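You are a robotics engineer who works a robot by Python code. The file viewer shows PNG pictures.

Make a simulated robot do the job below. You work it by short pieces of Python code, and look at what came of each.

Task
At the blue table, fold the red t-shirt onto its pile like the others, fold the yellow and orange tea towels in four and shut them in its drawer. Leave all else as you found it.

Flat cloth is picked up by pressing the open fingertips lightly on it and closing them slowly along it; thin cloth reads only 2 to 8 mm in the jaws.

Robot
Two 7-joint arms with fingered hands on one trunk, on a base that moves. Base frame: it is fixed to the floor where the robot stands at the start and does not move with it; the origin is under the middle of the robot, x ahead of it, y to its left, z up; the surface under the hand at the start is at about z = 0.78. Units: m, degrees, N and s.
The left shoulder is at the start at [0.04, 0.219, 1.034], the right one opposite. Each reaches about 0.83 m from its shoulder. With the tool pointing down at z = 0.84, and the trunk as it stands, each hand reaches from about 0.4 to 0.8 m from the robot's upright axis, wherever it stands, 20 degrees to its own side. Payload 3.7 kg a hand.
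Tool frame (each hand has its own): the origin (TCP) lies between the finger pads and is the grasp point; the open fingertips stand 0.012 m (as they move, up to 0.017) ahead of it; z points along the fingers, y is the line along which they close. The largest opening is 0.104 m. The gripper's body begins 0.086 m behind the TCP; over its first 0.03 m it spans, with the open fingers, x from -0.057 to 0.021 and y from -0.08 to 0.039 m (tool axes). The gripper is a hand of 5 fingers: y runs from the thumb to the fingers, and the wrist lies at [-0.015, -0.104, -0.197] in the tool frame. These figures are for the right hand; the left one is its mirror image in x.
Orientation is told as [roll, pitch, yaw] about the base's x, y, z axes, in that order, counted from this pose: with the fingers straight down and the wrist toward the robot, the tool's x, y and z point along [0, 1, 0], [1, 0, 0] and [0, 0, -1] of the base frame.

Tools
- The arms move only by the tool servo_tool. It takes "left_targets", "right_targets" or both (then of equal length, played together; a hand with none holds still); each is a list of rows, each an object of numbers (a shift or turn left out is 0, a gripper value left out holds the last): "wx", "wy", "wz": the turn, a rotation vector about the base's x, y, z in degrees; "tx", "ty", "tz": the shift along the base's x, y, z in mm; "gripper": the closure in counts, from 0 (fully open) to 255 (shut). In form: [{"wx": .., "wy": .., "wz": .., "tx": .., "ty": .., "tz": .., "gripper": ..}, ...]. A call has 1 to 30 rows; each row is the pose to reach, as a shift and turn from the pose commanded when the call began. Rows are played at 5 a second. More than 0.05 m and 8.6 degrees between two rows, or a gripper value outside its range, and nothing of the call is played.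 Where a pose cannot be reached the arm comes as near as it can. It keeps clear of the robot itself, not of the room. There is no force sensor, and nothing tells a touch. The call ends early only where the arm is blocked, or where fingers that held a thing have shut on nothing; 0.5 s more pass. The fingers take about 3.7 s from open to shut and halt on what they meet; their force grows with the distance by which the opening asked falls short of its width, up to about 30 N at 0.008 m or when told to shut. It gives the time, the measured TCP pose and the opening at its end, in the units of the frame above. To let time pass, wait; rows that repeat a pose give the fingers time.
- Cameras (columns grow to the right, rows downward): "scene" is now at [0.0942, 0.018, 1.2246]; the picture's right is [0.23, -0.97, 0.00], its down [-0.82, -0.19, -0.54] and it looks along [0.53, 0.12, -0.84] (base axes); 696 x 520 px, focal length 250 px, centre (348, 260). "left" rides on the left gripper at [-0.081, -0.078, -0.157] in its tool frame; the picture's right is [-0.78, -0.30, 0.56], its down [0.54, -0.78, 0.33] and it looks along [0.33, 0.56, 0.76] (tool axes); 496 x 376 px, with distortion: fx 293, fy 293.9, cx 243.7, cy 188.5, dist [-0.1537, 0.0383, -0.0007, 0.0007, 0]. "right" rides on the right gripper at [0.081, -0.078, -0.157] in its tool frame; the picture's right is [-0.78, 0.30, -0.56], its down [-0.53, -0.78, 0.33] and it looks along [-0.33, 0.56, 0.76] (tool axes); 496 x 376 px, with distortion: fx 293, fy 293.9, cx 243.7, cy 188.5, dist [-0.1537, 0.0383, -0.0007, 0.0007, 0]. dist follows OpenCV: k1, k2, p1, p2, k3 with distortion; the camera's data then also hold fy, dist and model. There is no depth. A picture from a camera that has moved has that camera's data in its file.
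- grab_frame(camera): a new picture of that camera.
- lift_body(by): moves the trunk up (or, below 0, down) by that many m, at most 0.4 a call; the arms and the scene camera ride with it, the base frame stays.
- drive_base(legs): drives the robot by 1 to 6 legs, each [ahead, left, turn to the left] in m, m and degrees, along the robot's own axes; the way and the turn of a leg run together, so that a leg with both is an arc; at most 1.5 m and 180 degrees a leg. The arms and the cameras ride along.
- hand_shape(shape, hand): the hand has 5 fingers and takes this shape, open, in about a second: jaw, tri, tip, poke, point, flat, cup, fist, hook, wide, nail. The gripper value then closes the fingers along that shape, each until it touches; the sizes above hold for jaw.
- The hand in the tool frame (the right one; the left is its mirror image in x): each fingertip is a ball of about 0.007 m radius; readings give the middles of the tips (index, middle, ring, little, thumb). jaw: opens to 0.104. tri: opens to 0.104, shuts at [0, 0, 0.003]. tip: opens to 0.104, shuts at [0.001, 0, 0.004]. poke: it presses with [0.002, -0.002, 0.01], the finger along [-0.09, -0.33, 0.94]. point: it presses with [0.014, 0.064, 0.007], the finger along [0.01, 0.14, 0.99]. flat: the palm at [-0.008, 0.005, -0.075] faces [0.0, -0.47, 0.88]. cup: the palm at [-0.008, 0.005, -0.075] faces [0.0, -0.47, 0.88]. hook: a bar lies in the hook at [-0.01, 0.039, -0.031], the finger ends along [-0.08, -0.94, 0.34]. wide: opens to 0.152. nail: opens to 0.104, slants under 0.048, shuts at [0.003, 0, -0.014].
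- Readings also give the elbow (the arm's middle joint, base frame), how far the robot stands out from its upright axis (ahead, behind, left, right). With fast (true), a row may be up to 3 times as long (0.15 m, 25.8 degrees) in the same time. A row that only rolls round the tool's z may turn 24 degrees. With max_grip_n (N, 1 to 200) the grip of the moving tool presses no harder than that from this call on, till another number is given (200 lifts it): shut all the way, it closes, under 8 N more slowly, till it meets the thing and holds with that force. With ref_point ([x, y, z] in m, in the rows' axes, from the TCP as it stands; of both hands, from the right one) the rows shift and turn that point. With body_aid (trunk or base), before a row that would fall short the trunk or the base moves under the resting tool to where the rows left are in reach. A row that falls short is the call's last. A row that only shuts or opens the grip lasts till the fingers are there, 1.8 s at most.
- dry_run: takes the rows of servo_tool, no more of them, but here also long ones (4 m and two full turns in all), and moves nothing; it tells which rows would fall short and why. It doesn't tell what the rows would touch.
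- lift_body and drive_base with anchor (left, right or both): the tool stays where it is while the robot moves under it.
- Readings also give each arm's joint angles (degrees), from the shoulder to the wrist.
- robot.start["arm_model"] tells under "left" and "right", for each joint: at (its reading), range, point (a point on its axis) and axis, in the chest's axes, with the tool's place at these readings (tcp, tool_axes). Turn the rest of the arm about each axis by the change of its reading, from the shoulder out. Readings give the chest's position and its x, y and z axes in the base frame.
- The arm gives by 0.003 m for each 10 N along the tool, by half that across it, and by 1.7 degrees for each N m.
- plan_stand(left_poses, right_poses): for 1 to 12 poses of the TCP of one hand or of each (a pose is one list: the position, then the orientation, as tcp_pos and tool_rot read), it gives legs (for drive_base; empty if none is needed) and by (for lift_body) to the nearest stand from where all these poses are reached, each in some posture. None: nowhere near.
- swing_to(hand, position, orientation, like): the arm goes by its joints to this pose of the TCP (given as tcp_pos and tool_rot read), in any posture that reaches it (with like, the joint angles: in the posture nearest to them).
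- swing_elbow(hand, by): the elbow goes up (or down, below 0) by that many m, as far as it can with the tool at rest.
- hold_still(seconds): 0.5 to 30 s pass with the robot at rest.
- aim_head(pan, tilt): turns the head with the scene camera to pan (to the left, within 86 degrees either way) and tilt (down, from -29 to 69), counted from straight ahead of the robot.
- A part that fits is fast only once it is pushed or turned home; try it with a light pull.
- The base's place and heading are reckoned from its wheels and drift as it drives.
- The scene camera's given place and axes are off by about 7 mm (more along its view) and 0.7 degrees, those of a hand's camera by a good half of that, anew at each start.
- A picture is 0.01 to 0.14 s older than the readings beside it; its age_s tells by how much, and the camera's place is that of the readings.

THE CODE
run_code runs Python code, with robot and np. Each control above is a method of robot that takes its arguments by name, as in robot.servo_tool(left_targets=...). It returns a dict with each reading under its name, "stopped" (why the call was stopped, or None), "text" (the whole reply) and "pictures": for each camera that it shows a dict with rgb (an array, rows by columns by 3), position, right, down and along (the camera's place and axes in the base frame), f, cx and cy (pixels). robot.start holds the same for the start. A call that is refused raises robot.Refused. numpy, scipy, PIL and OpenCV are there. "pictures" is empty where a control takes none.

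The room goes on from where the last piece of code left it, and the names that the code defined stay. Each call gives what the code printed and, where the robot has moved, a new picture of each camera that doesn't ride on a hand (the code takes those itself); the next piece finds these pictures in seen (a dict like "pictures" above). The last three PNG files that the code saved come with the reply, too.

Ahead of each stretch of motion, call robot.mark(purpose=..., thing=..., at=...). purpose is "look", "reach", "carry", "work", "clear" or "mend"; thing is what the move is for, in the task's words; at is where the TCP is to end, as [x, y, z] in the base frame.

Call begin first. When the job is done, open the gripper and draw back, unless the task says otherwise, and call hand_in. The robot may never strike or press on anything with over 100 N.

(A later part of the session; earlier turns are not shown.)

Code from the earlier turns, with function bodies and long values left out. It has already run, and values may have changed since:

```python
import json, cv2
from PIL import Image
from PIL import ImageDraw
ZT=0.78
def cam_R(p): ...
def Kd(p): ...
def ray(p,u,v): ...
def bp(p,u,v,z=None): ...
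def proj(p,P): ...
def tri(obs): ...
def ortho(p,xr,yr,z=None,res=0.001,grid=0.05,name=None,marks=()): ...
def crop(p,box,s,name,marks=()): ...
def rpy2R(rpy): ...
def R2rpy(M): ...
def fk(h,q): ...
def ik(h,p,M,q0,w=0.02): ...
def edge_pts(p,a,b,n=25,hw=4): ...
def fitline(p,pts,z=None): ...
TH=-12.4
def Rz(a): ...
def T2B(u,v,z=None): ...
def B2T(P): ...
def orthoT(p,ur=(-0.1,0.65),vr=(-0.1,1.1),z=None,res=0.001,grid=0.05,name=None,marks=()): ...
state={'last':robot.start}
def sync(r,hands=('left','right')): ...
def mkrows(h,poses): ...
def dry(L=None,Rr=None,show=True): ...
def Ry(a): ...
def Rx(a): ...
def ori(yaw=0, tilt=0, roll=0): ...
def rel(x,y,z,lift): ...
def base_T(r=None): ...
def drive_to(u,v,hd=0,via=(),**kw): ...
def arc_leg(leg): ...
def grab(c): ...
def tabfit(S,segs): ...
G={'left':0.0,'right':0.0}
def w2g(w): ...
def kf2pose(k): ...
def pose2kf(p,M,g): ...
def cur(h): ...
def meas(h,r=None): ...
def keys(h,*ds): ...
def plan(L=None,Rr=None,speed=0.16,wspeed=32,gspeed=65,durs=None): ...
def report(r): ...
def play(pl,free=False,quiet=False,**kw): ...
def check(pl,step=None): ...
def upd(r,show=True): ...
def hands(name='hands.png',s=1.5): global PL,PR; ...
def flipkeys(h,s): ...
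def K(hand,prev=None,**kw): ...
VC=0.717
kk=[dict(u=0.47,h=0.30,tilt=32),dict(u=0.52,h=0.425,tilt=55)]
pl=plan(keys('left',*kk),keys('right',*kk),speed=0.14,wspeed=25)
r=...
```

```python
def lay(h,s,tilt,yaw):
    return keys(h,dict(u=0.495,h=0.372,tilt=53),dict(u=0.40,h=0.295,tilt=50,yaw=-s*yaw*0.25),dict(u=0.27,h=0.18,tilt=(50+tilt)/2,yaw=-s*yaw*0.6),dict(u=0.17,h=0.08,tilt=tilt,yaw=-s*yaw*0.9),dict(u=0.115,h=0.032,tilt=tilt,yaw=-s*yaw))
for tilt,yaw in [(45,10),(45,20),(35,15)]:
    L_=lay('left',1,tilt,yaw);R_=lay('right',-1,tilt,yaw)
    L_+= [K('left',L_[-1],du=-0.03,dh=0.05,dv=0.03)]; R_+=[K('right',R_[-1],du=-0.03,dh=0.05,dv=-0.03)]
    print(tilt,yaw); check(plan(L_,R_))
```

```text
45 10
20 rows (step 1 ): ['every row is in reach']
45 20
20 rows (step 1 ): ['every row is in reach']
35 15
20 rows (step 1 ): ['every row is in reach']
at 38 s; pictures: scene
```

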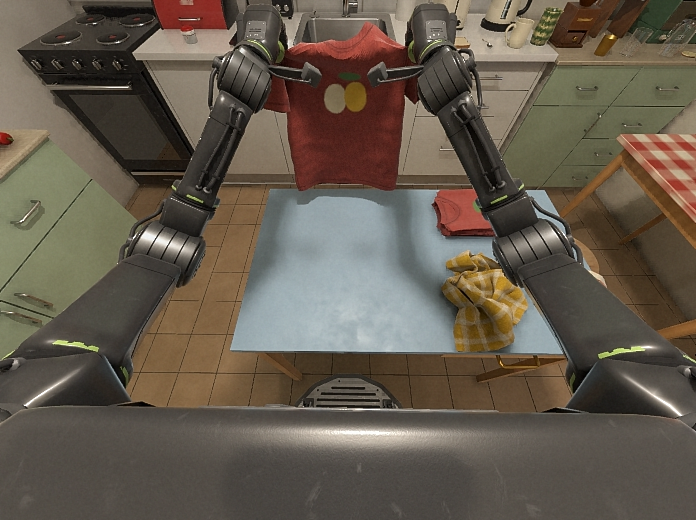

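```python
r=play(plan(lay('left',1,45,10),lay('right',-1,45,10),speed=[0.08,0.12,0.13,0.12,0.08]),free=True)
hands()
S=grab('scene'); orthoT(S,(-0.1,0.65),(0.35,1.1),z=ZT+0.005,name='o.png')
```

```text
["left joints allow a turn about the tool's z of: [280.0, 0.0]", "right joints allow a turn about the tool's z of: [60.0, -280.0]"]
t=45.3 stopped=None
 left: uvh=[0.1142 0.857  0.0321] ytr=[-10.1  45.6   0.2] w=0.0000 err_mm=[-0.8 -0.2  0.1] elbow=[-0.37  0.9   0.96] q=[-38  -4   0 115 -68  13  63]
 right: uvh=[0.113  0.5771 0.033 ] ytr=[ 9.6 45.2  0.4] w=0.0023 err_mm=[-2.  -0.7  1. ] elbow=[-0.31  0.34  0.96] q=[-27  28 -33 115 -90 -31 102]
at 46 s; pictures: scene, hands.png, o.png
```

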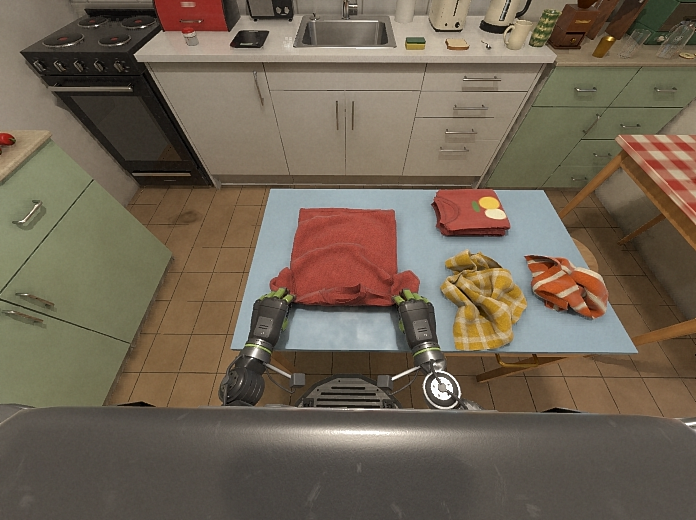

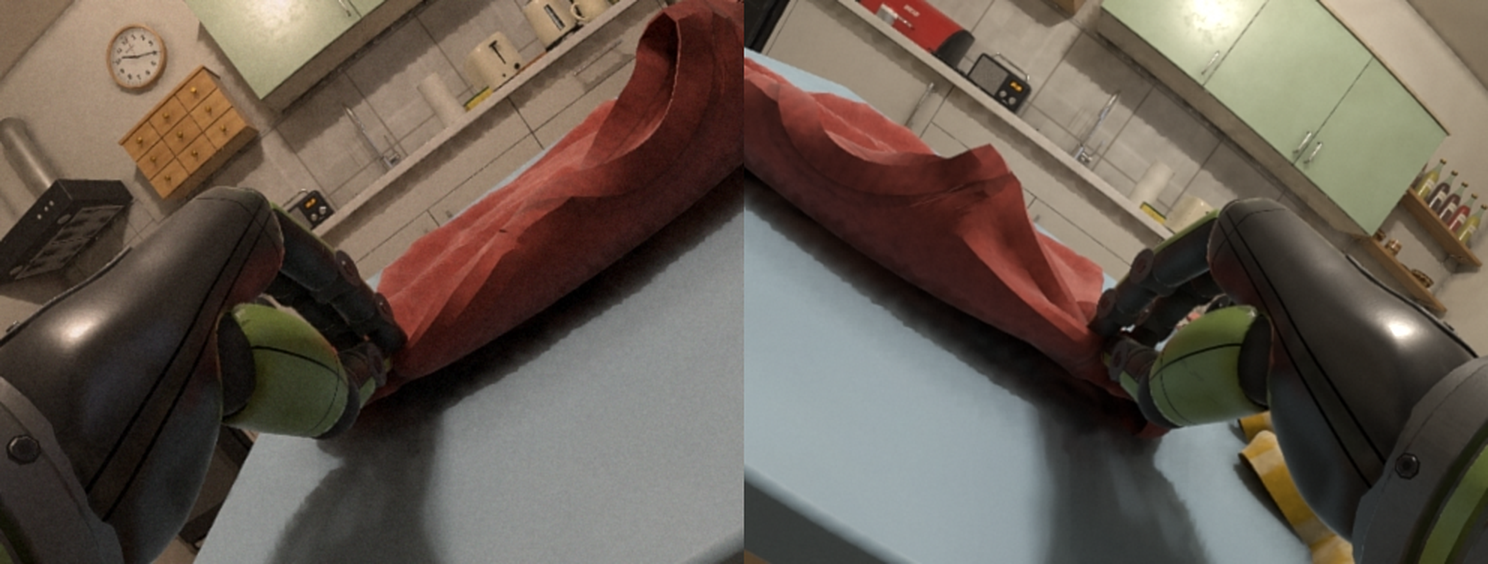

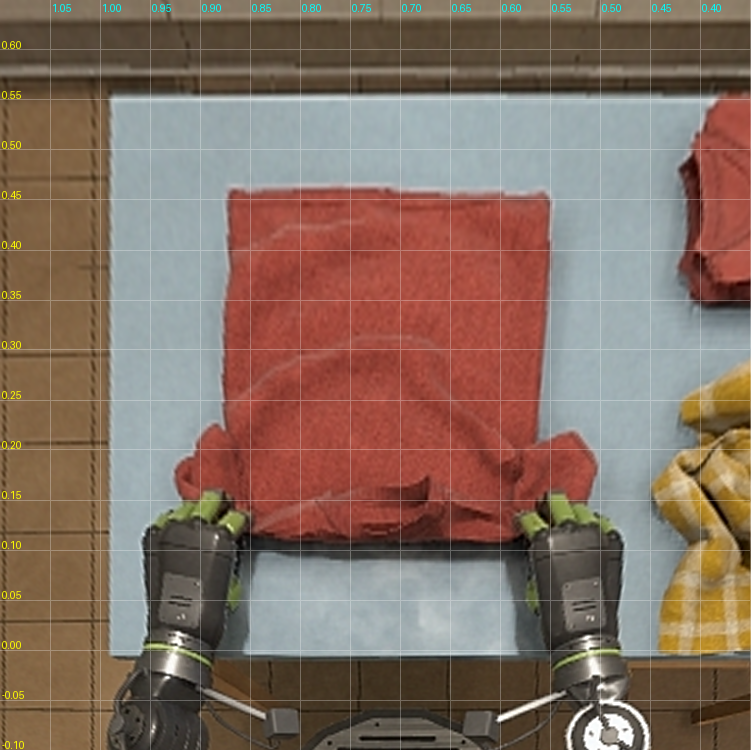

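```python
robot.mark(purpose='clear',thing='red t-shirt',at=list(T2B(0.08,VC+0.19,0.90)))
def rel_(h,s): return keys(h,dict(g=w2g(0.03),du=-0.008),dict(g=w2g(0.045),u=0.075,h=0.04,tilt=42),dict(u=0.07,h=0.11,dv=s*0.06,tilt=25,yaw=-s*20))
pl=plan(rel_('left',1),rel_('right',-1),speed=0.1)
if check(pl):
    r=play(pl,free=True)
    hands()
    S=grab('scene'); orthoT(S,(-0.1,0.65),(0.35,1.1),z=ZT+0.005,name='o.png')
```

```text
14 rows (step 1 ): ['every row is in reach']
["left joints allow a turn about the tool's z of: [40.0, -10.0]", "right joints allow a turn about the tool's z of: [0.0, -40.0]"]
t=50.3 stopped=None
 left: uvh=[0.0705 0.9177 0.1102] ytr=[-19.8  24.9   0.6] w=0.0452 err_mm=[0.5 0.7 0.2] elbow=[-0.29  1.2   1.1 ] q=[-42  61  -9 142 -21 -33  63]
 right: uvh=[0.0722 0.5176 0.1092] ytr=[20.  25.1  0. ] w=0.0441 err_mm=[ 2.2  0.5 -0.8] elbow=[-0.25  0.2   1.08] q=[-29  63 -26 144 -27 -41  69]
at 50 s; pictures: scene, hands.png, o.png
```

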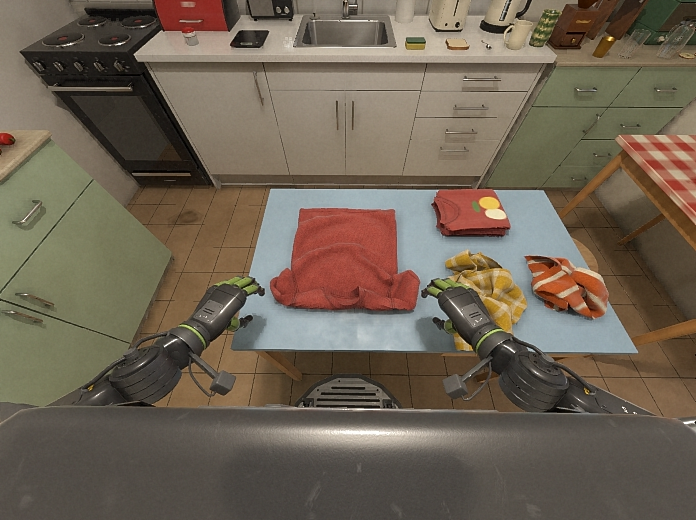

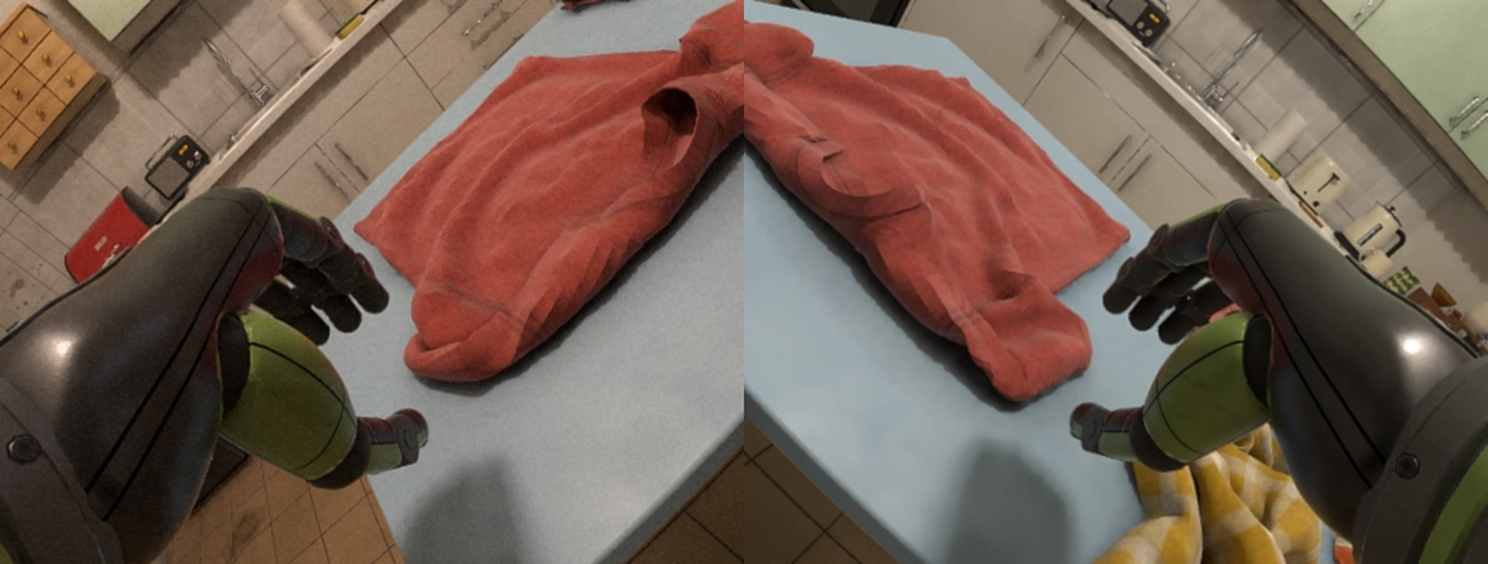

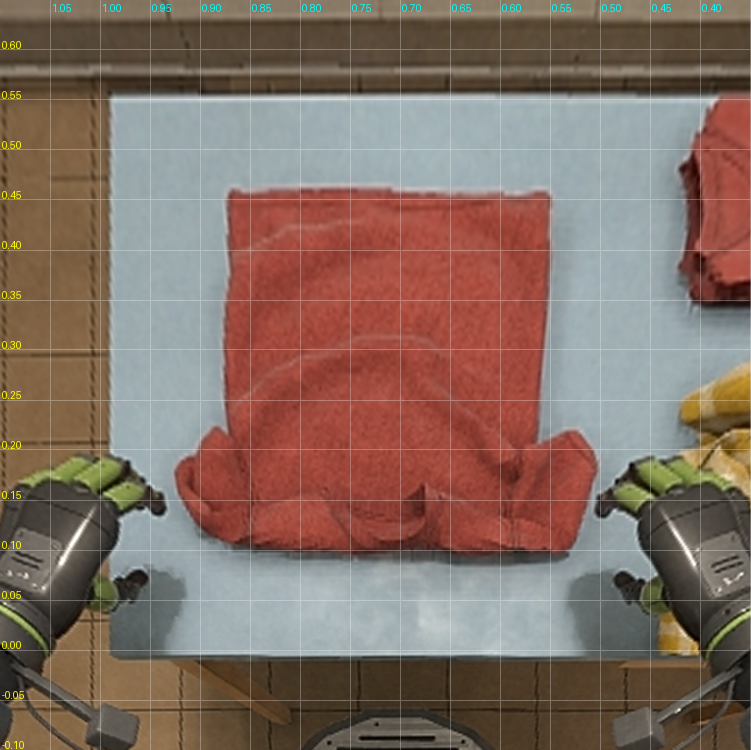

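```python
crop(PL,(220,0,496,290),4,'c1.png'); crop(PR,(0,0,276,290),4,'c2.png'); crop(S,(255,195,435,325),7,'c3.png')
```

```text
at 50 s; pictures: c1.png, c2.png, c3.png
```

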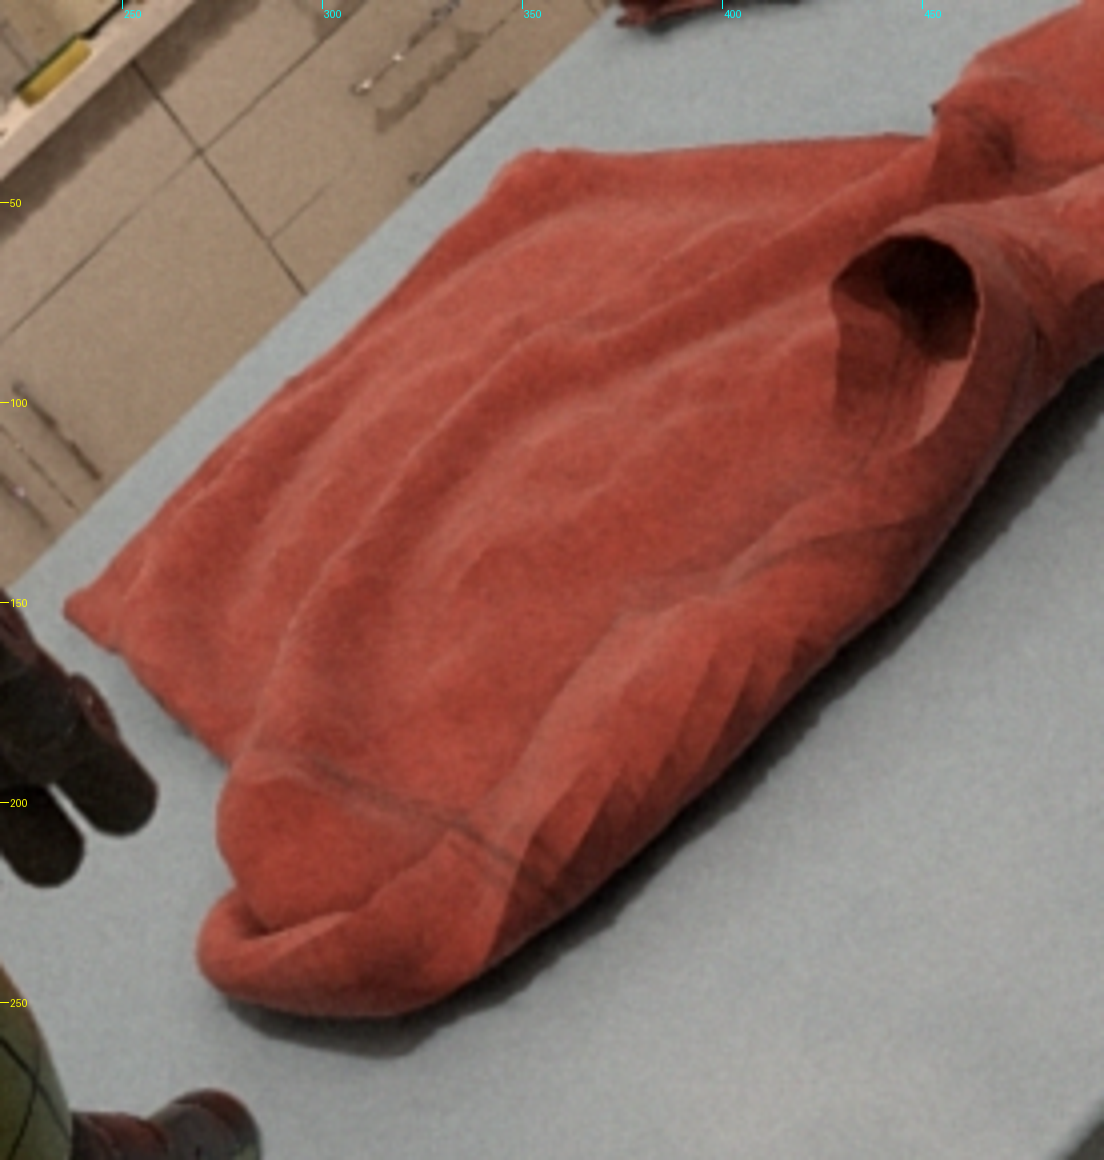

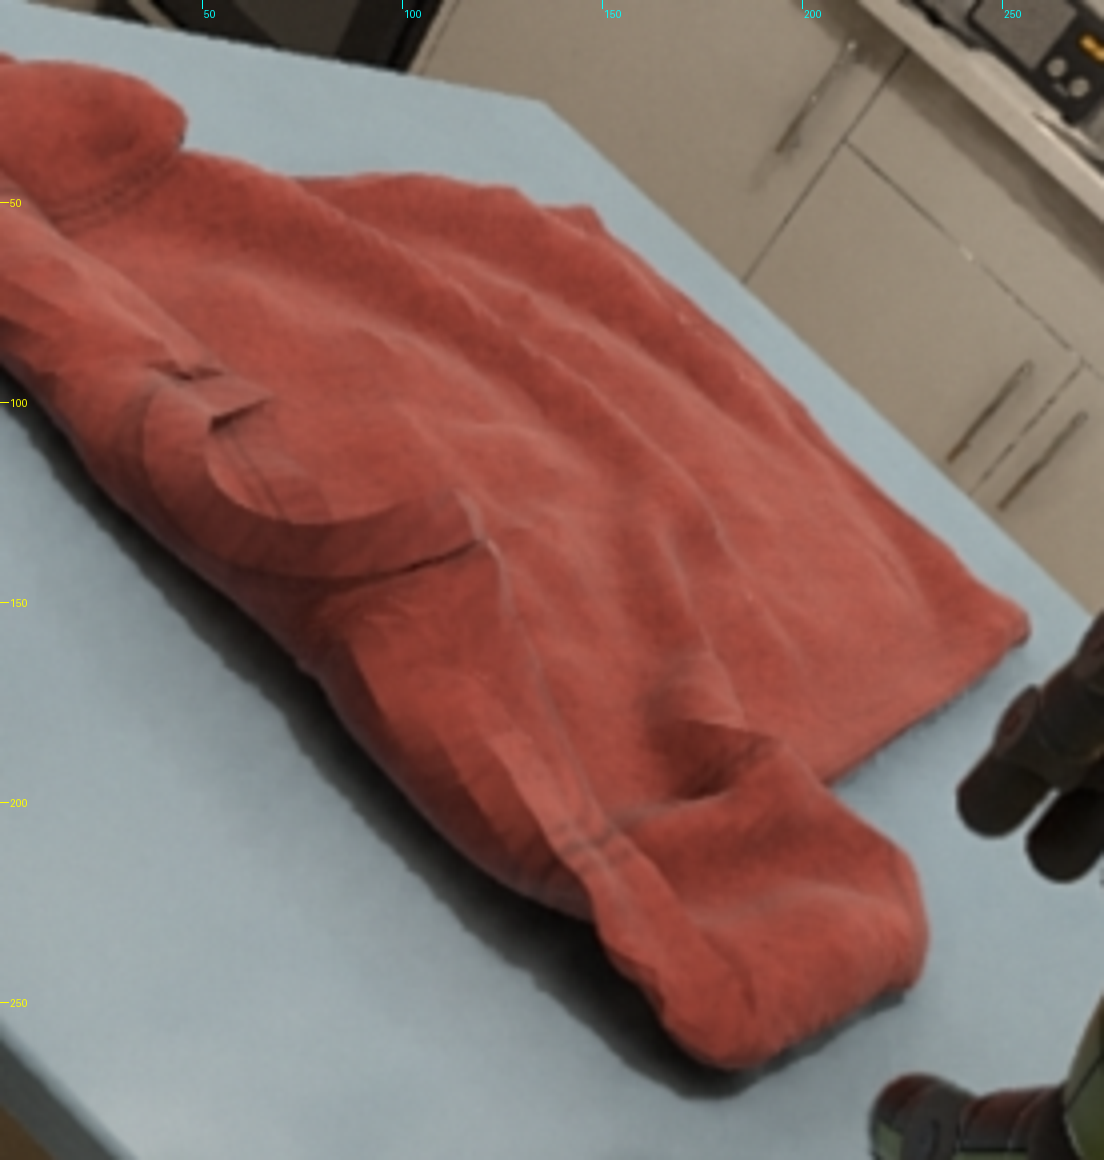

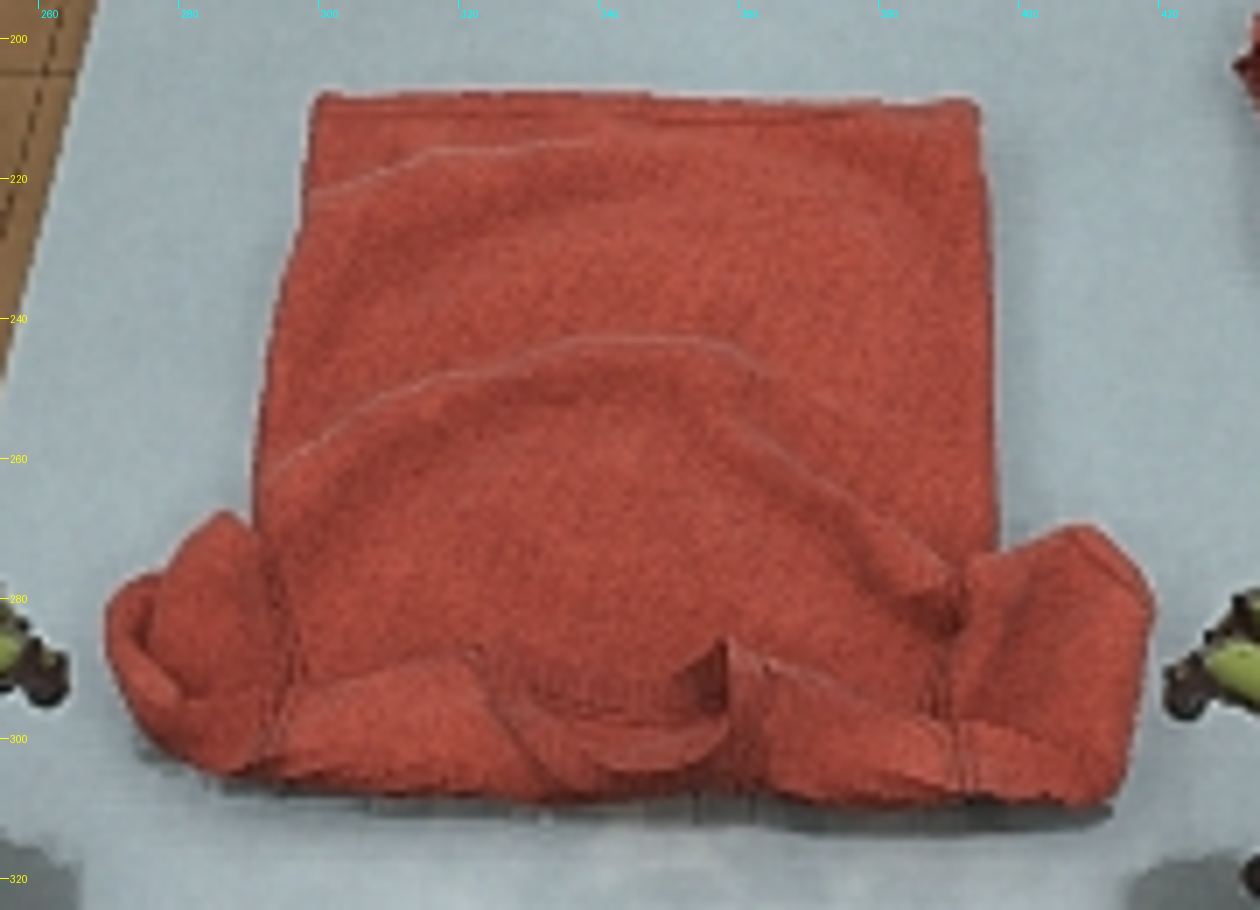

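```python
def cp(box,s,x,y): return (box[0]+x/s-0.5,box[1]+y/s-0.5)
bl=(220,0);br=(0,0);bs=(255,195)
def tT(obs):
    X,e=tri(obs); t=B2T(X); t[2]-=ZT; return t.round(4),np.round(e,4)
print('right neck',tT([(PL,*cp(bl,4,832,290)),(PR,*cp(br,4,458,490))]),tT([(PL,*cp(bl,4,832,290)),(PR,*cp(br,4,458,490)),(S,*cp(bs,7,727,640))]))
print('left neck',tT([(PR,*cp(br,4,222,375)),(S,*cp(bs,7,475,650))]),tT([(PR,*cp(br,4,222,375)),(PL,*cp(bl,4,625,610))]))
print('hem L',tT([(PL,*cp(bl,4,65,608)),(PR,*cp(br,4,590,208))]),tT([(PL,*cp(bl,4,65,608)),(S,*cp(bs,7,316,95))]))
print('hem R',tT([(PL,*cp(bl,4,530,150)),(PR,*cp(br,4,1030,625))]),tT([(PR,*cp(br,4,1030,625)),(S,*cp(bs,7,977,102))]))
print('L shoulder seam',tT([(PL,*cp(bl,4,478,820)),(S,*cp(bs,7,288,702))]))
print('R shoulder seam',tT([(PR,*cp(br,4,610,835)),(S,*cp(bs,7,955,720))]))
print('table far left',tT([(PR,*cp(br,4,543,101)),(S,270,188.5)]))
orthoT(PL,(0.03,0.3),(0.6,0.98),z=ZT+0.015,res=0.0005,name='ol.png'); orthoT(PR,(0.03,0.3),(0.46,0.84),z=ZT+0.015,res=0.0005,name='or.png')
```

```text
right neck (array([0.1507, 0.6775, 0.0488]), array([0.0027, 0.0027])) (array([0.1476, 0.6776, 0.0494]), array([0.0021, 0.0042, 0.003 ]))
left neck (array([0.1637, 0.773 , 0.0078]), array([0.0048, 0.0048])) (array([0.1635, 0.7673, 0.0114]), array([0.0008, 0.0008]))
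hem L (array([0.4693, 0.8698, 0.0089]), array([0.0006, 0.0006])) (array([0.4488, 0.8698, 0.0158]), array([0.0006, 0.0006]))
hem R (array([0.431 , 0.5538, 0.0259]), array([0.0001, 0.0001])) (array([0.4407, 0.5541, 0.022 ]), array([0.0002, 0.0002]))
L shoulder seam (array([0.1283, 0.8426, 0.0263]), array([0.0001, 0.0001]))
R shoulder seam (array([0.1235, 0.5895, 0.0297]), array([0.0031, 0.0031]))
table far left (array([0.5587, 0.9892, 0.0033]), array([0.003, 0.003]))
at 50 s; pictures: ol.png, or.png
```

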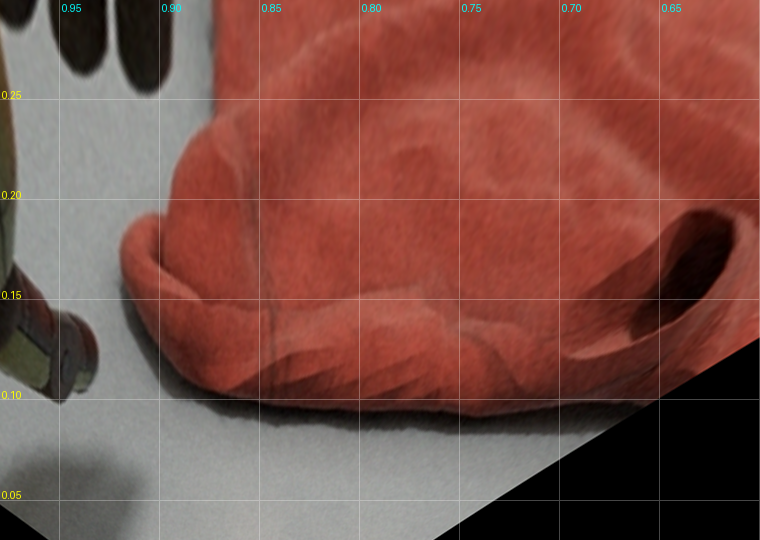

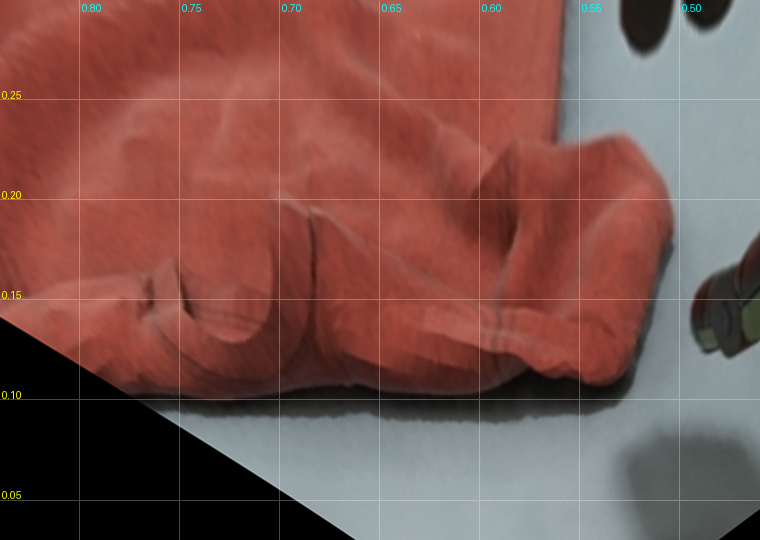

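```python
def flapk(h,s,yaw,tilt,voff,u0,h0):
    return keys(h,dict(u=u0,v=0.717+s*voff,h=0.075,yaw=-s*yaw,tilt=0,roll=0,g=w2g(0.038)),dict(h=h0),dict(u=u0-0.03,h=0.06,tilt=tilt/2),dict(u=0.055,h=0.025,tilt=tilt),dict(h=0.08,u=0.06,dv=s*0.03))
for yaw,tilt,voff in [(20,15,0.095),(20,30,0.095),(30,20,0.085),(10,20,0.11)]:
    print(yaw,tilt,voff); check(plan(flapk('left',1,yaw,tilt,voff,0.14,0.022),flapk('right',-1,yaw,tilt,voff,0.135,0.03)))
```

```text
20 15 0.095
12 rows (step 1 ): ['every row is in reach']
20 30 0.095
13 rows (step 1 ): ['every row is in reach']
30 20 0.085
12 rows (step 1 ): ['every row is in reach']
10 20 0.11
12 rows (step 1 ): ['every row is in reach']
at 50 s; pictures: scene
```

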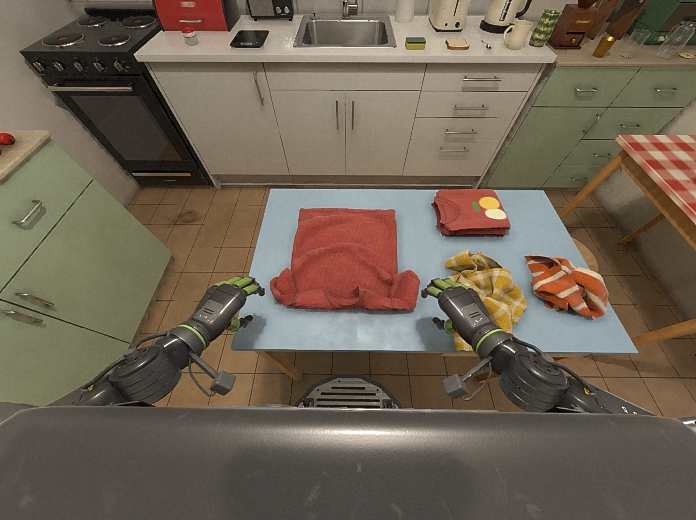

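```python
robot.mark(purpose='mend',thing='red t-shirt (collar strip folded back)',at=list(T2B(0.14,0.807,0.80)))
r=play(plan(keys('left',dict(u=0.14,v=0.809,h=0.075,yaw=-20,tilt=0,roll=0,g=w2g(0.04))),keys('right',dict(u=0.132,v=0.625,h=0.075,yaw=20,tilt=0,roll=0,g=w2g(0.04)))),free=True)
hands(s=2)
def tips(h,r=None):
    r=r or state['last']; p=np.array(r[h+'_tcp_pos']);M=rpy2R(r[h+'_tool_rot'])
    return np.array([B2T(p+M@np.array(t))-[0,0,ZT] for t in r[h+'_fingertips']])
print(tips('left').round(3),tips('right').round(3))
```

```text
["left joints allow a turn about the tool's z of: [240.0, -70.0]", "right joints allow a turn about the tool's z of: [70.0, -240.0]"]
t=52.5 stopped=None
 left: uvh=[0.1404 0.8093 0.0744] ytr=[-20.2  -0.   -0.4] w=0.0406 err_mm=[ 0.4  0.3 -0.6] elbow=[-0.12  1.09  0.96] q=[ 14  34 -42 128  16 -80  34]
 right: uvh=[0.132  0.6248 0.0745] ytr=[19.9  0.1  0.2] w=0.0400 err_mm=[ 0.  -0.2 -0.5] elbow=[-0.1   0.33  0.96] q=[ 16  31 -48 128  11 -83  40]
[[0.164 0.794 0.07 ]
 [0.17  0.809 0.071]
 [0.176 0.825 0.074]
 [0.183 0.84  0.086]
 [0.114 0.819 0.071]] [[0.155 0.64  0.071]
 [0.161 0.624 0.07 ]
 [0.167 0.608 0.073]
 [0.175 0.596 0.087]
 [0.106 0.615 0.072]]
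at 53 s; pictures: scene, hands.png
```

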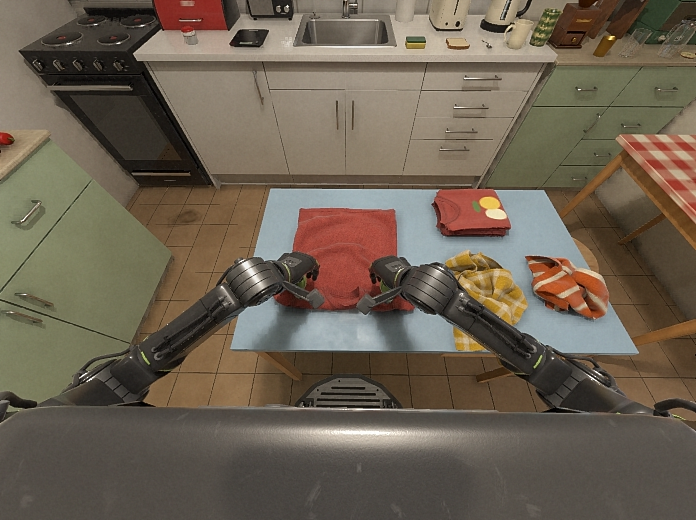

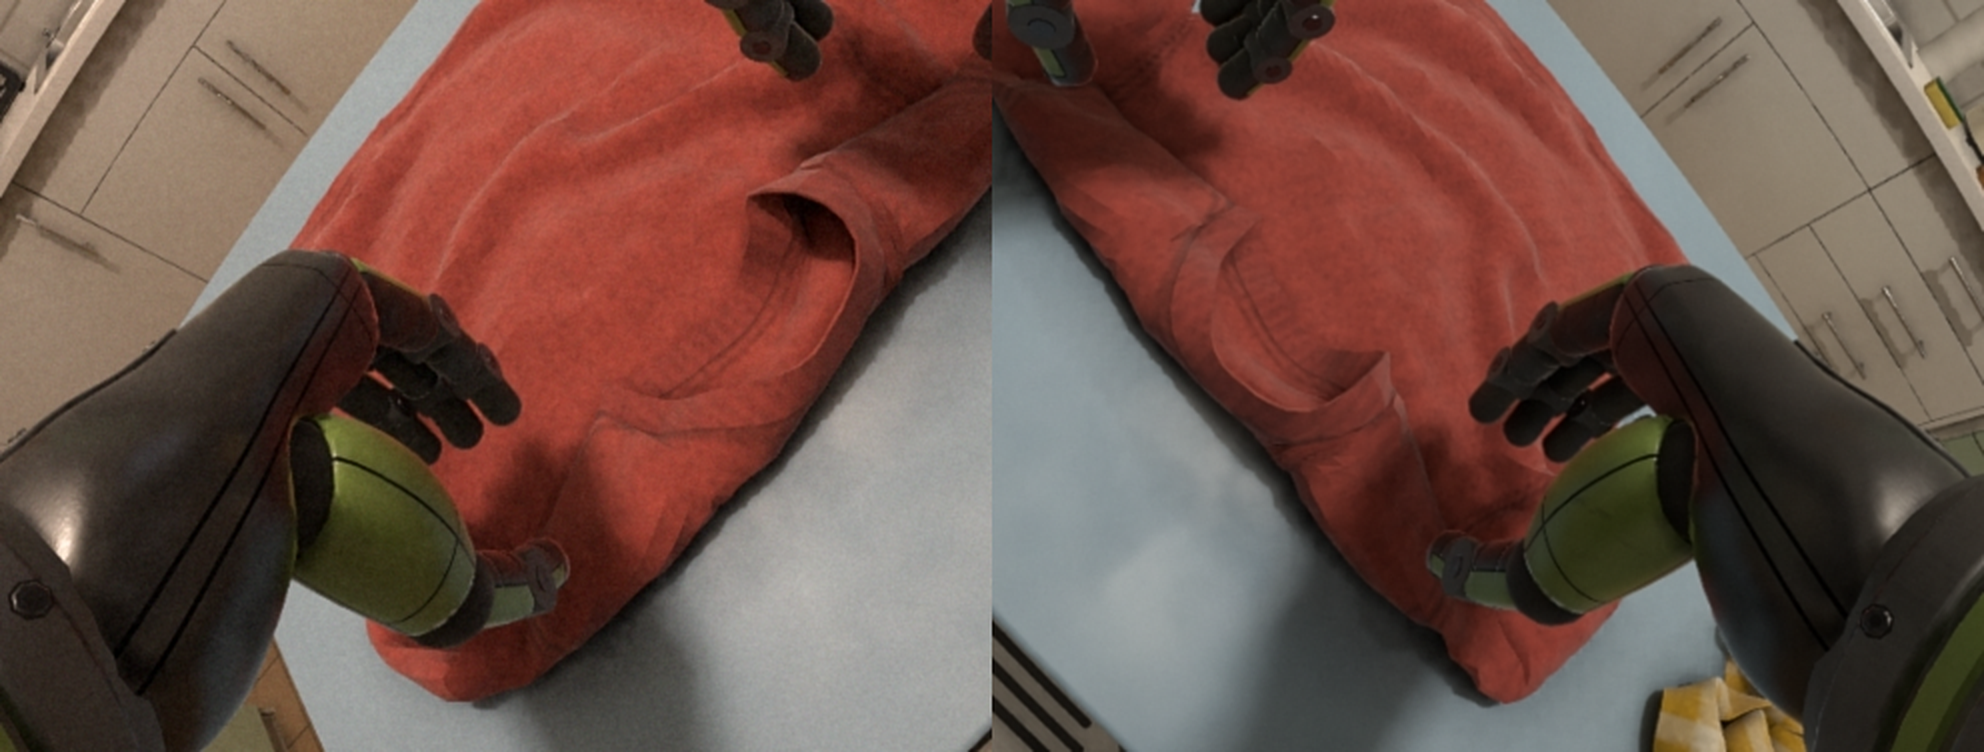

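```python
import matplotlib; matplotlib.use('Agg'); import matplotlib.pyplot as plt
def toT(p):
    q=dict(p); Rm=Rz(-TH); q['position']=B2T(p['position'])
    for k in ('right','down','along'): q[k]=Rm@np.array(p[k])
    return q
def sweep(ps,ur,vr,hs,res=0.001,win=15,name='h.png',minc=0.35):
    qs=[toT(p) for p in ps]
    xs=np.arange(ur[1],ur[0],-res); ys=np.arange(vr[1],vr[0],-res); X,Y=np.meshgrid(xs,ys,indexing='ij')
    gs=[cv2.GaussianBlur(np.log(p['rgb'].astype(np.float32).mean(2)+15),(0,0),0.7) for p in ps]
    sc=[];cols=[]
    for hh in hs:
        ims=[];val=[]
        for q,g in zip(qs,gs):
            uv=proj(q,np.stack([X,Y,np.full_like(X,ZT+hh)],-1)).astype(np.float32)
            a=cv2.remap(g,uv[...,0],uv[...,1],cv2.INTER_LINEAR,borderMode=cv2.BORDER_REPLICATE)
            a=a-cv2.GaussianBlur(a,(0,0),win/4); ims.append(a)
            val.append((uv[...,0]>1)&(uv[...,0]<g.shape[1]-2)&(uv[...,1]>1)&(uv[...,1]<g.shape[0]-2))
            if q is qs[0]: cols.append(cv2.remap(np.ascontiguousarray(q['rgb']),uv[...,0],uv[...,1],cv2.INTER_LINEAR))
        B=lambda a: cv2.GaussianBlur(a,(0,0),win/3)
        s=0;n=0
        for i in range(len(ps)):
            for j in range(i):
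                m=val[i]&val[j]; s=s+m*B(ims[i]*ims[j])/np.sqrt(B(ims[i]**2)*B(ims[j]**2)+1e-9); n=n+m
        sc.append(np.where(n>0,s/np.maximum(n,1),-1))
    sc=np.array(sc); bi=sc.argmax(0); H=np.array(hs)[bi]; C=sc.max(0); H=np.where(C>minc,H,np.nan)
    col=np.take_along_axis(np.array(cols),bi[None,...,None],0)[0]
    f,ax=plt.subplots(1,2,figsize=(16,8*min(1.0,(ur[1]-ur[0])/(vr[1]-vr[0]))+0.5)); ex=[vr[1],vr[0],ur[0],ur[1]]
    ax[0].imshow(col,extent=ex); m=ax[1].imshow(H*1000,extent=ex,cmap='turbo'); plt.colorbar(m,fraction=0.03)
    for a in ax: a.grid(alpha=0.3)
    plt.tight_layout(); plt.savefig(name,dpi=95); plt.close()
    return H,C,xs,ys
H,C,xs,ys=sweep([PL,PR],(0.03,0.3),(0.57,0.87),np.arange(-0.01,0.06,0.001))
print(tT([(PL,592/2,428/2),(PR,236/2,203/2)]),tT([(PL,800/2,168/2),(PR,402/2,392/2)]),tT([(PL,748/2,194/2),(PR,395/2,351/2)]))
```

```text
Traceback (most recent call last):
  File "code25", line 2, in <module>
    import matplotlib; matplotlib.use('Agg'); import matplotlib.pyplot as plt
    ^^^^^^^^^^^^^^^^^
ModuleNotFoundError: No module named 'matplotlib'
at 53 s; pictures: none, as the robot has not moved
```

```python
def toT(p):
    q=dict(p); Rm=Rz(-TH); q['position']=B2T(p['position'])
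    for k in ('right','down','along'): q[k]=Rm@np.array(p[k])
    return q
def gridim(im,ur,vr,res,grid=0.05,s=1):
    I=Image.fromarray(im); I=I.resize((int(I.width*s),int(I.height*s)),Image.BICUBIC).convert('RGBA'); res=res/s
    O=Image.new('RGBA',I.size,(0,0,0,0)); D=ImageDraw.Draw(O)
    for gx in np.arange(np.ceil(ur[0]/grid)*grid,ur[1],grid):
        r=(ur[1]-gx)/res; D.line([(0,r),(I.width,r)],fill=(255,255,255,70)); D.text((2,r-11),f'{gx:.2f}',fill=(255,255,0,255))
    for gy in np.arange(np.ceil(vr[0]/grid)*grid,vr[1],grid):
        c=(vr[1]-gy)/res; D.line([(c,0),(c,I.height)],fill=(255,255,255,70)); D.text((c+2,2),f'{gy:.2f}',fill=(0,255,255,255))
    return Image.alpha_composite(I,O).convert('RGB')
def sweep(ps,ur,vr,hs,res=0.001,win=15,name='h.png',minc=0.35,s=None):
    qs=[toT(p) for p in ps]
    xs=np.arange(ur[1],ur[0],-res); ys=np.arange(vr[1],vr[0],-res); X,Y=np.meshgrid(xs,ys,indexing='ij')
    gs=[cv2.GaussianBlur(np.log(p['rgb'].astype(np.float32).mean(2)+15),(0,0),0.7) for p in ps]
    sc=[];cols=[]
    B=lambda a: cv2.GaussianBlur(a,(0,0),win/3)
    for hh in hs:
        ims=[];val=[]
        for q,g in zip(qs,gs):
            uv=proj(q,np.stack([X,Y,np.full_like(X,ZT+hh)],-1)).astype(np.float32)
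            a=cv2.remap(g,uv[...,0],uv[...,1],cv2.INTER_LINEAR,borderMode=cv2.BORDER_REPLICATE)
            a=a-cv2.GaussianBlur(a,(0,0),win/4); ims.append(a)
            val.append((uv[...,0]>1)&(uv[...,0]<g.shape[1]-2)&(uv[...,1]>1)&(uv[...,1]<g.shape[0]-2))
            if q is qs[0]: cols.append(cv2.remap(np.ascontiguousarray(q['rgb']),uv[...,0],uv[...,1],cv2.INTER_LINEAR))
        S_=0;n=0
        for i in range(len(ps)):
            for j in range(i):
                m=val[i]&val[j]; S_=S_+m*B(ims[i]*ims[j])/np.sqrt(B(ims[i]**2)*B(ims[j]**2)+1e-9); n=n+m
        sc.append(np.where(n>0,S_/np.maximum(n,1),-1))
    sc=np.array(sc); bi=sc.argmax(0); H=np.array(hs)[bi]; C=sc.max(0)
    col=np.take_along_axis(np.array(cols),bi[None,...,None],0)[0]
    hm=cv2.applyColorMap(((H-hs[0])/(hs[-1]-hs[0])*255).astype(np.uint8),cv2.COLORMAP_TURBO)[...,::-1].copy(); hm[C<minc]=0
    s=s or min(800/len(ys),900/len(xs))
    A=gridim(col,ur,vr,res,s=s); Bm=gridim(hm,ur,vr,res,s=s); D=ImageDraw.Draw(Bm); st=int(0.02/res)
    for i in range(st//2,len(xs),st):
        for j in range(st//2,len(ys),st):
            if C[i,j]>minc: D.text((j*s-5,i*s-5),f'{H[i,j]*1000:.0f}',fill=(255,255,255))
    out=Image.new('RGB',(A.width*2,A.height)); out.paste(A,(0,0)); out.paste(Bm,(A.width,0)); out.save(name)
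    return np.where(C>minc,H,np.nan),C,xs,ys
H,C,xs,ys=sweep([PL,PR],(0.03,0.3),(0.57,0.87),np.arange(-0.01,0.06,0.001))
print(tT([(PL,592/2,428/2),(PR,236/2,203/2)]),tT([(PL,800/2,168/2),(PR,402/2,392/2)]),tT([(PL,748/2,194/2),(PR,395/2,351/2)]))
```

```text
(array([ 0.1763,  0.779 , -0.008 ]), array([0.0038, 0.0038])) (array([0.1378, 0.6642, 0.0619]), array([0.0022, 0.0022])) (array([0.1515, 0.6765, 0.0545]), array([0.0022, 0.0022]))
at 53 s; pictures: h.png
```

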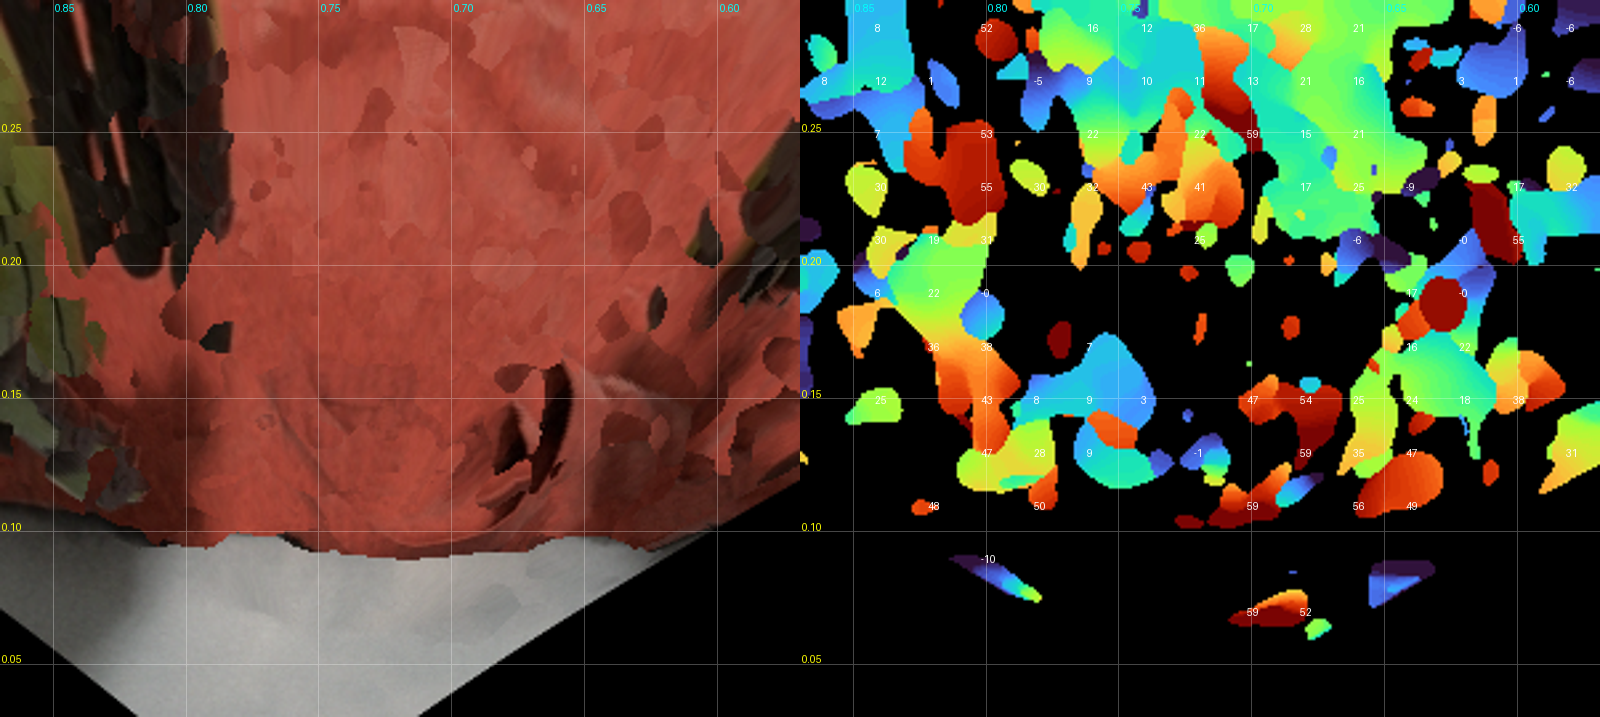

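```python
r=play(plan(keys('left',dict(u=0.137,v=0.806,h=0.021),dict(g=255),dict()),keys('right',dict(u=0.133,v=0.628,h=0.027),dict(g=255),dict()),durs=[0.8,1.8,0.2]))
hands(s=2); print(r['left_fingertips'],r['right_fingertips'])
```

```text
["left joints allow a turn about the tool's z of: [230.0, -90.0]", "right joints allow a turn about the tool's z of: [80.0, -240.0]", 'stopped in row 7 (left hand): the held thing left the tool; the commanded pose is now the measured one']
t=55.1 stopped=stopped in row 7 (left hand): the held thing left the tool; the commanded pose is now the measured one
 left: uvh=[0.1366 0.8058 0.0212] ytr=[-20.2  -0.   -0.4] w=0.0270 err_mm=[-0.4 -0.2  0.2] elbow=[-0.14  1.08  0.96] q=[  9  33 -45 121  10 -70  35]
 right: uvh=[0.1329 0.6276 0.0268] ytr=[20.  -0.1  0.2] w=0.0235 err_mm=[-0.1 -0.4 -0.2] elbow=[-0.11  0.33  0.96] q=[ 14  31 -51 122   7 -74  40]
[[-0.0061, 0.0219, 0.0038], [0.0111, 0.0217, 0.0037], [0.0277, 0.0221, 0.0001], [0.0436, 0.0246, -0.0122], [-0.0004, -0.022, 0.0026]] [[0.0063, 0.0132, 0.0025], [-0.0102, 0.0167, 0.0018], [-0.0266, 0.0158, 0.0004], [-0.0428, 0.0192, -0.0123], [0.002, -0.0034, -0.0021]]
at 56 s; pictures: scene, hands.png
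```

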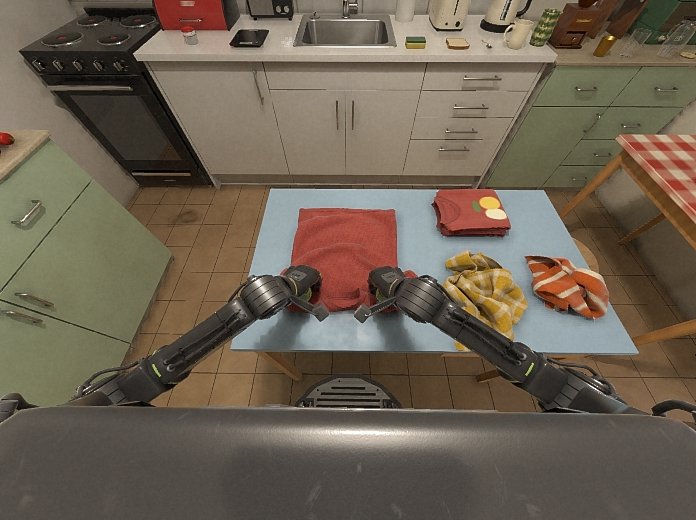

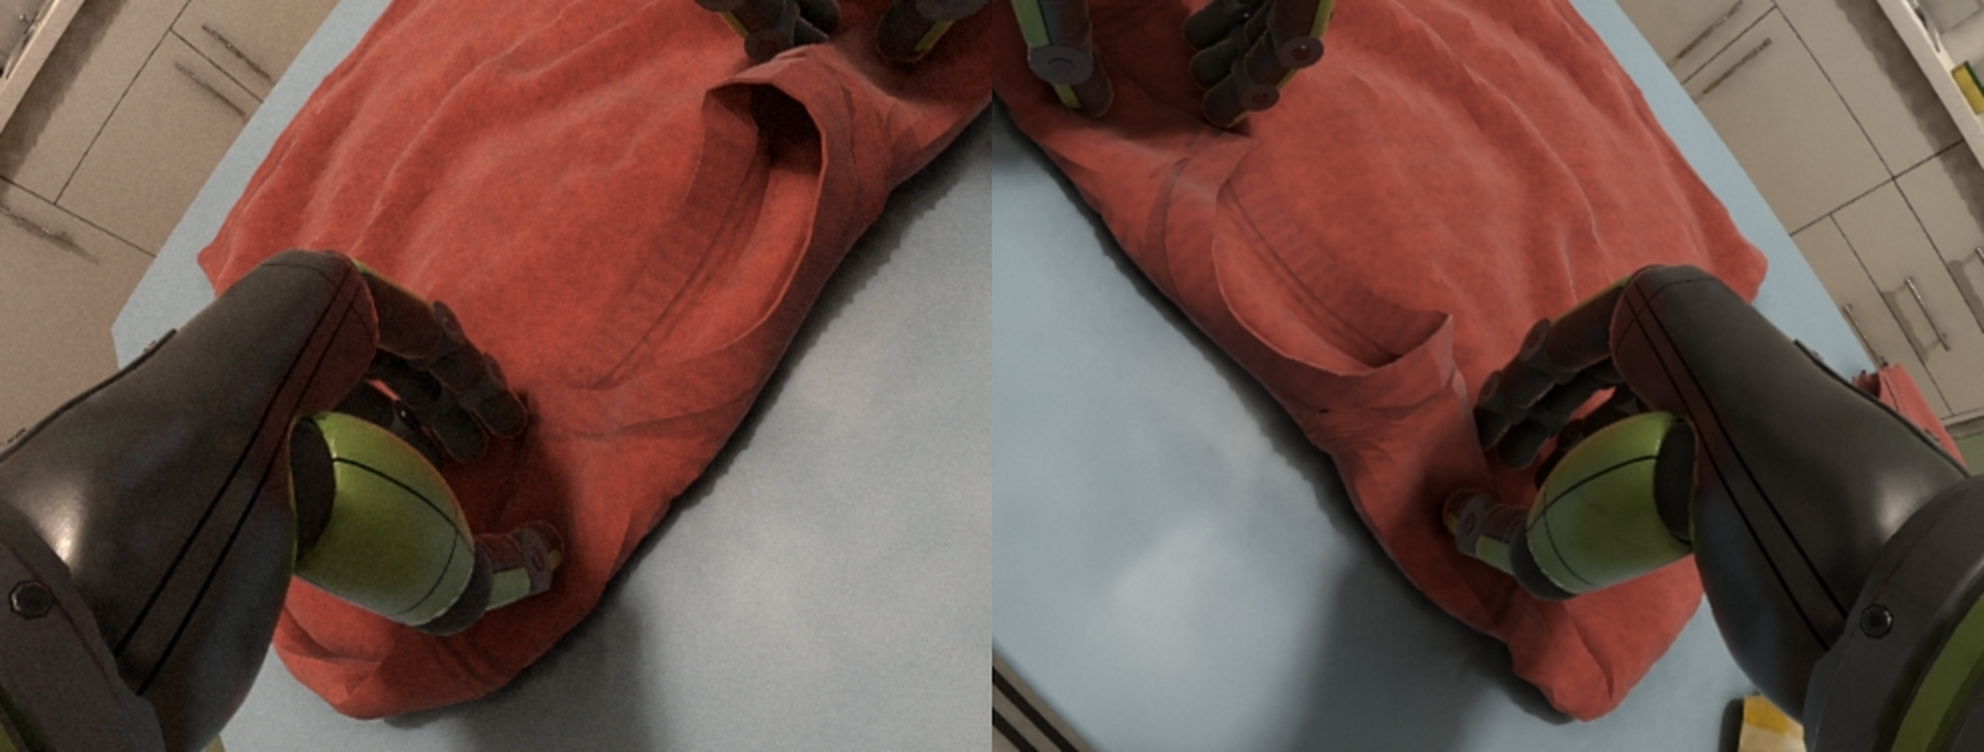

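```python
G['left']=w2g(0.027);G['right']=w2g(0.0235)
r=play(plan(keys('left',dict(g=255),dict()),keys('right',dict(g=255),dict()),durs=[1.0,0.2]))
hands(s=2); print(r['left_fingertips'],r['right_fingertips'])
```

```text
["left joints allow a turn about the tool's z of: [230.0, -90.0]", "right joints allow a turn about the tool's z of: [80.0, -240.0]", 'stopped in row 6 (right hand): the held thing left the tool; the commanded pose is now the measured one']
t=59.3 stopped=stopped in row 6 (right hand): the held thing left the tool; the commanded pose is now the measured one
 left: uvh=[0.1367 0.8057 0.0212] ytr=[-20.2  -0.   -0.4] w=0.0000 err_mm=[ 0.  -0.1  0. ] elbow=[-0.14  1.08  0.96] q=[  9  33 -45 121  10 -70  35]
 right: uvh=[0.1329 0.6277 0.0268] ytr=[20.  -0.1  0.2] w=0.0000 err_mm=[-0.   0.1  0. ] elbow=[-0.11  0.33  0.96] q=[ 14  31 -51 122   7 -74  40]
[[-0.0071, 0.001, 0.0039], [0.013, -0.0005, 0.0038], [0.0275, -0.0014, 0.0004], [0.0418, 0.0015, -0.012], [0.002, 0.0043, 0.0018]] [[0.0077, 0.0074, 0.0058], [-0.0122, 0.003, 0.0047], [-0.0271, 0.0008, -0.0007], [-0.0417, 0.0015, -0.0116], [-0.0013, 0.0161, -0.0039]]
at 61 s; pictures: scene, hands.png
```

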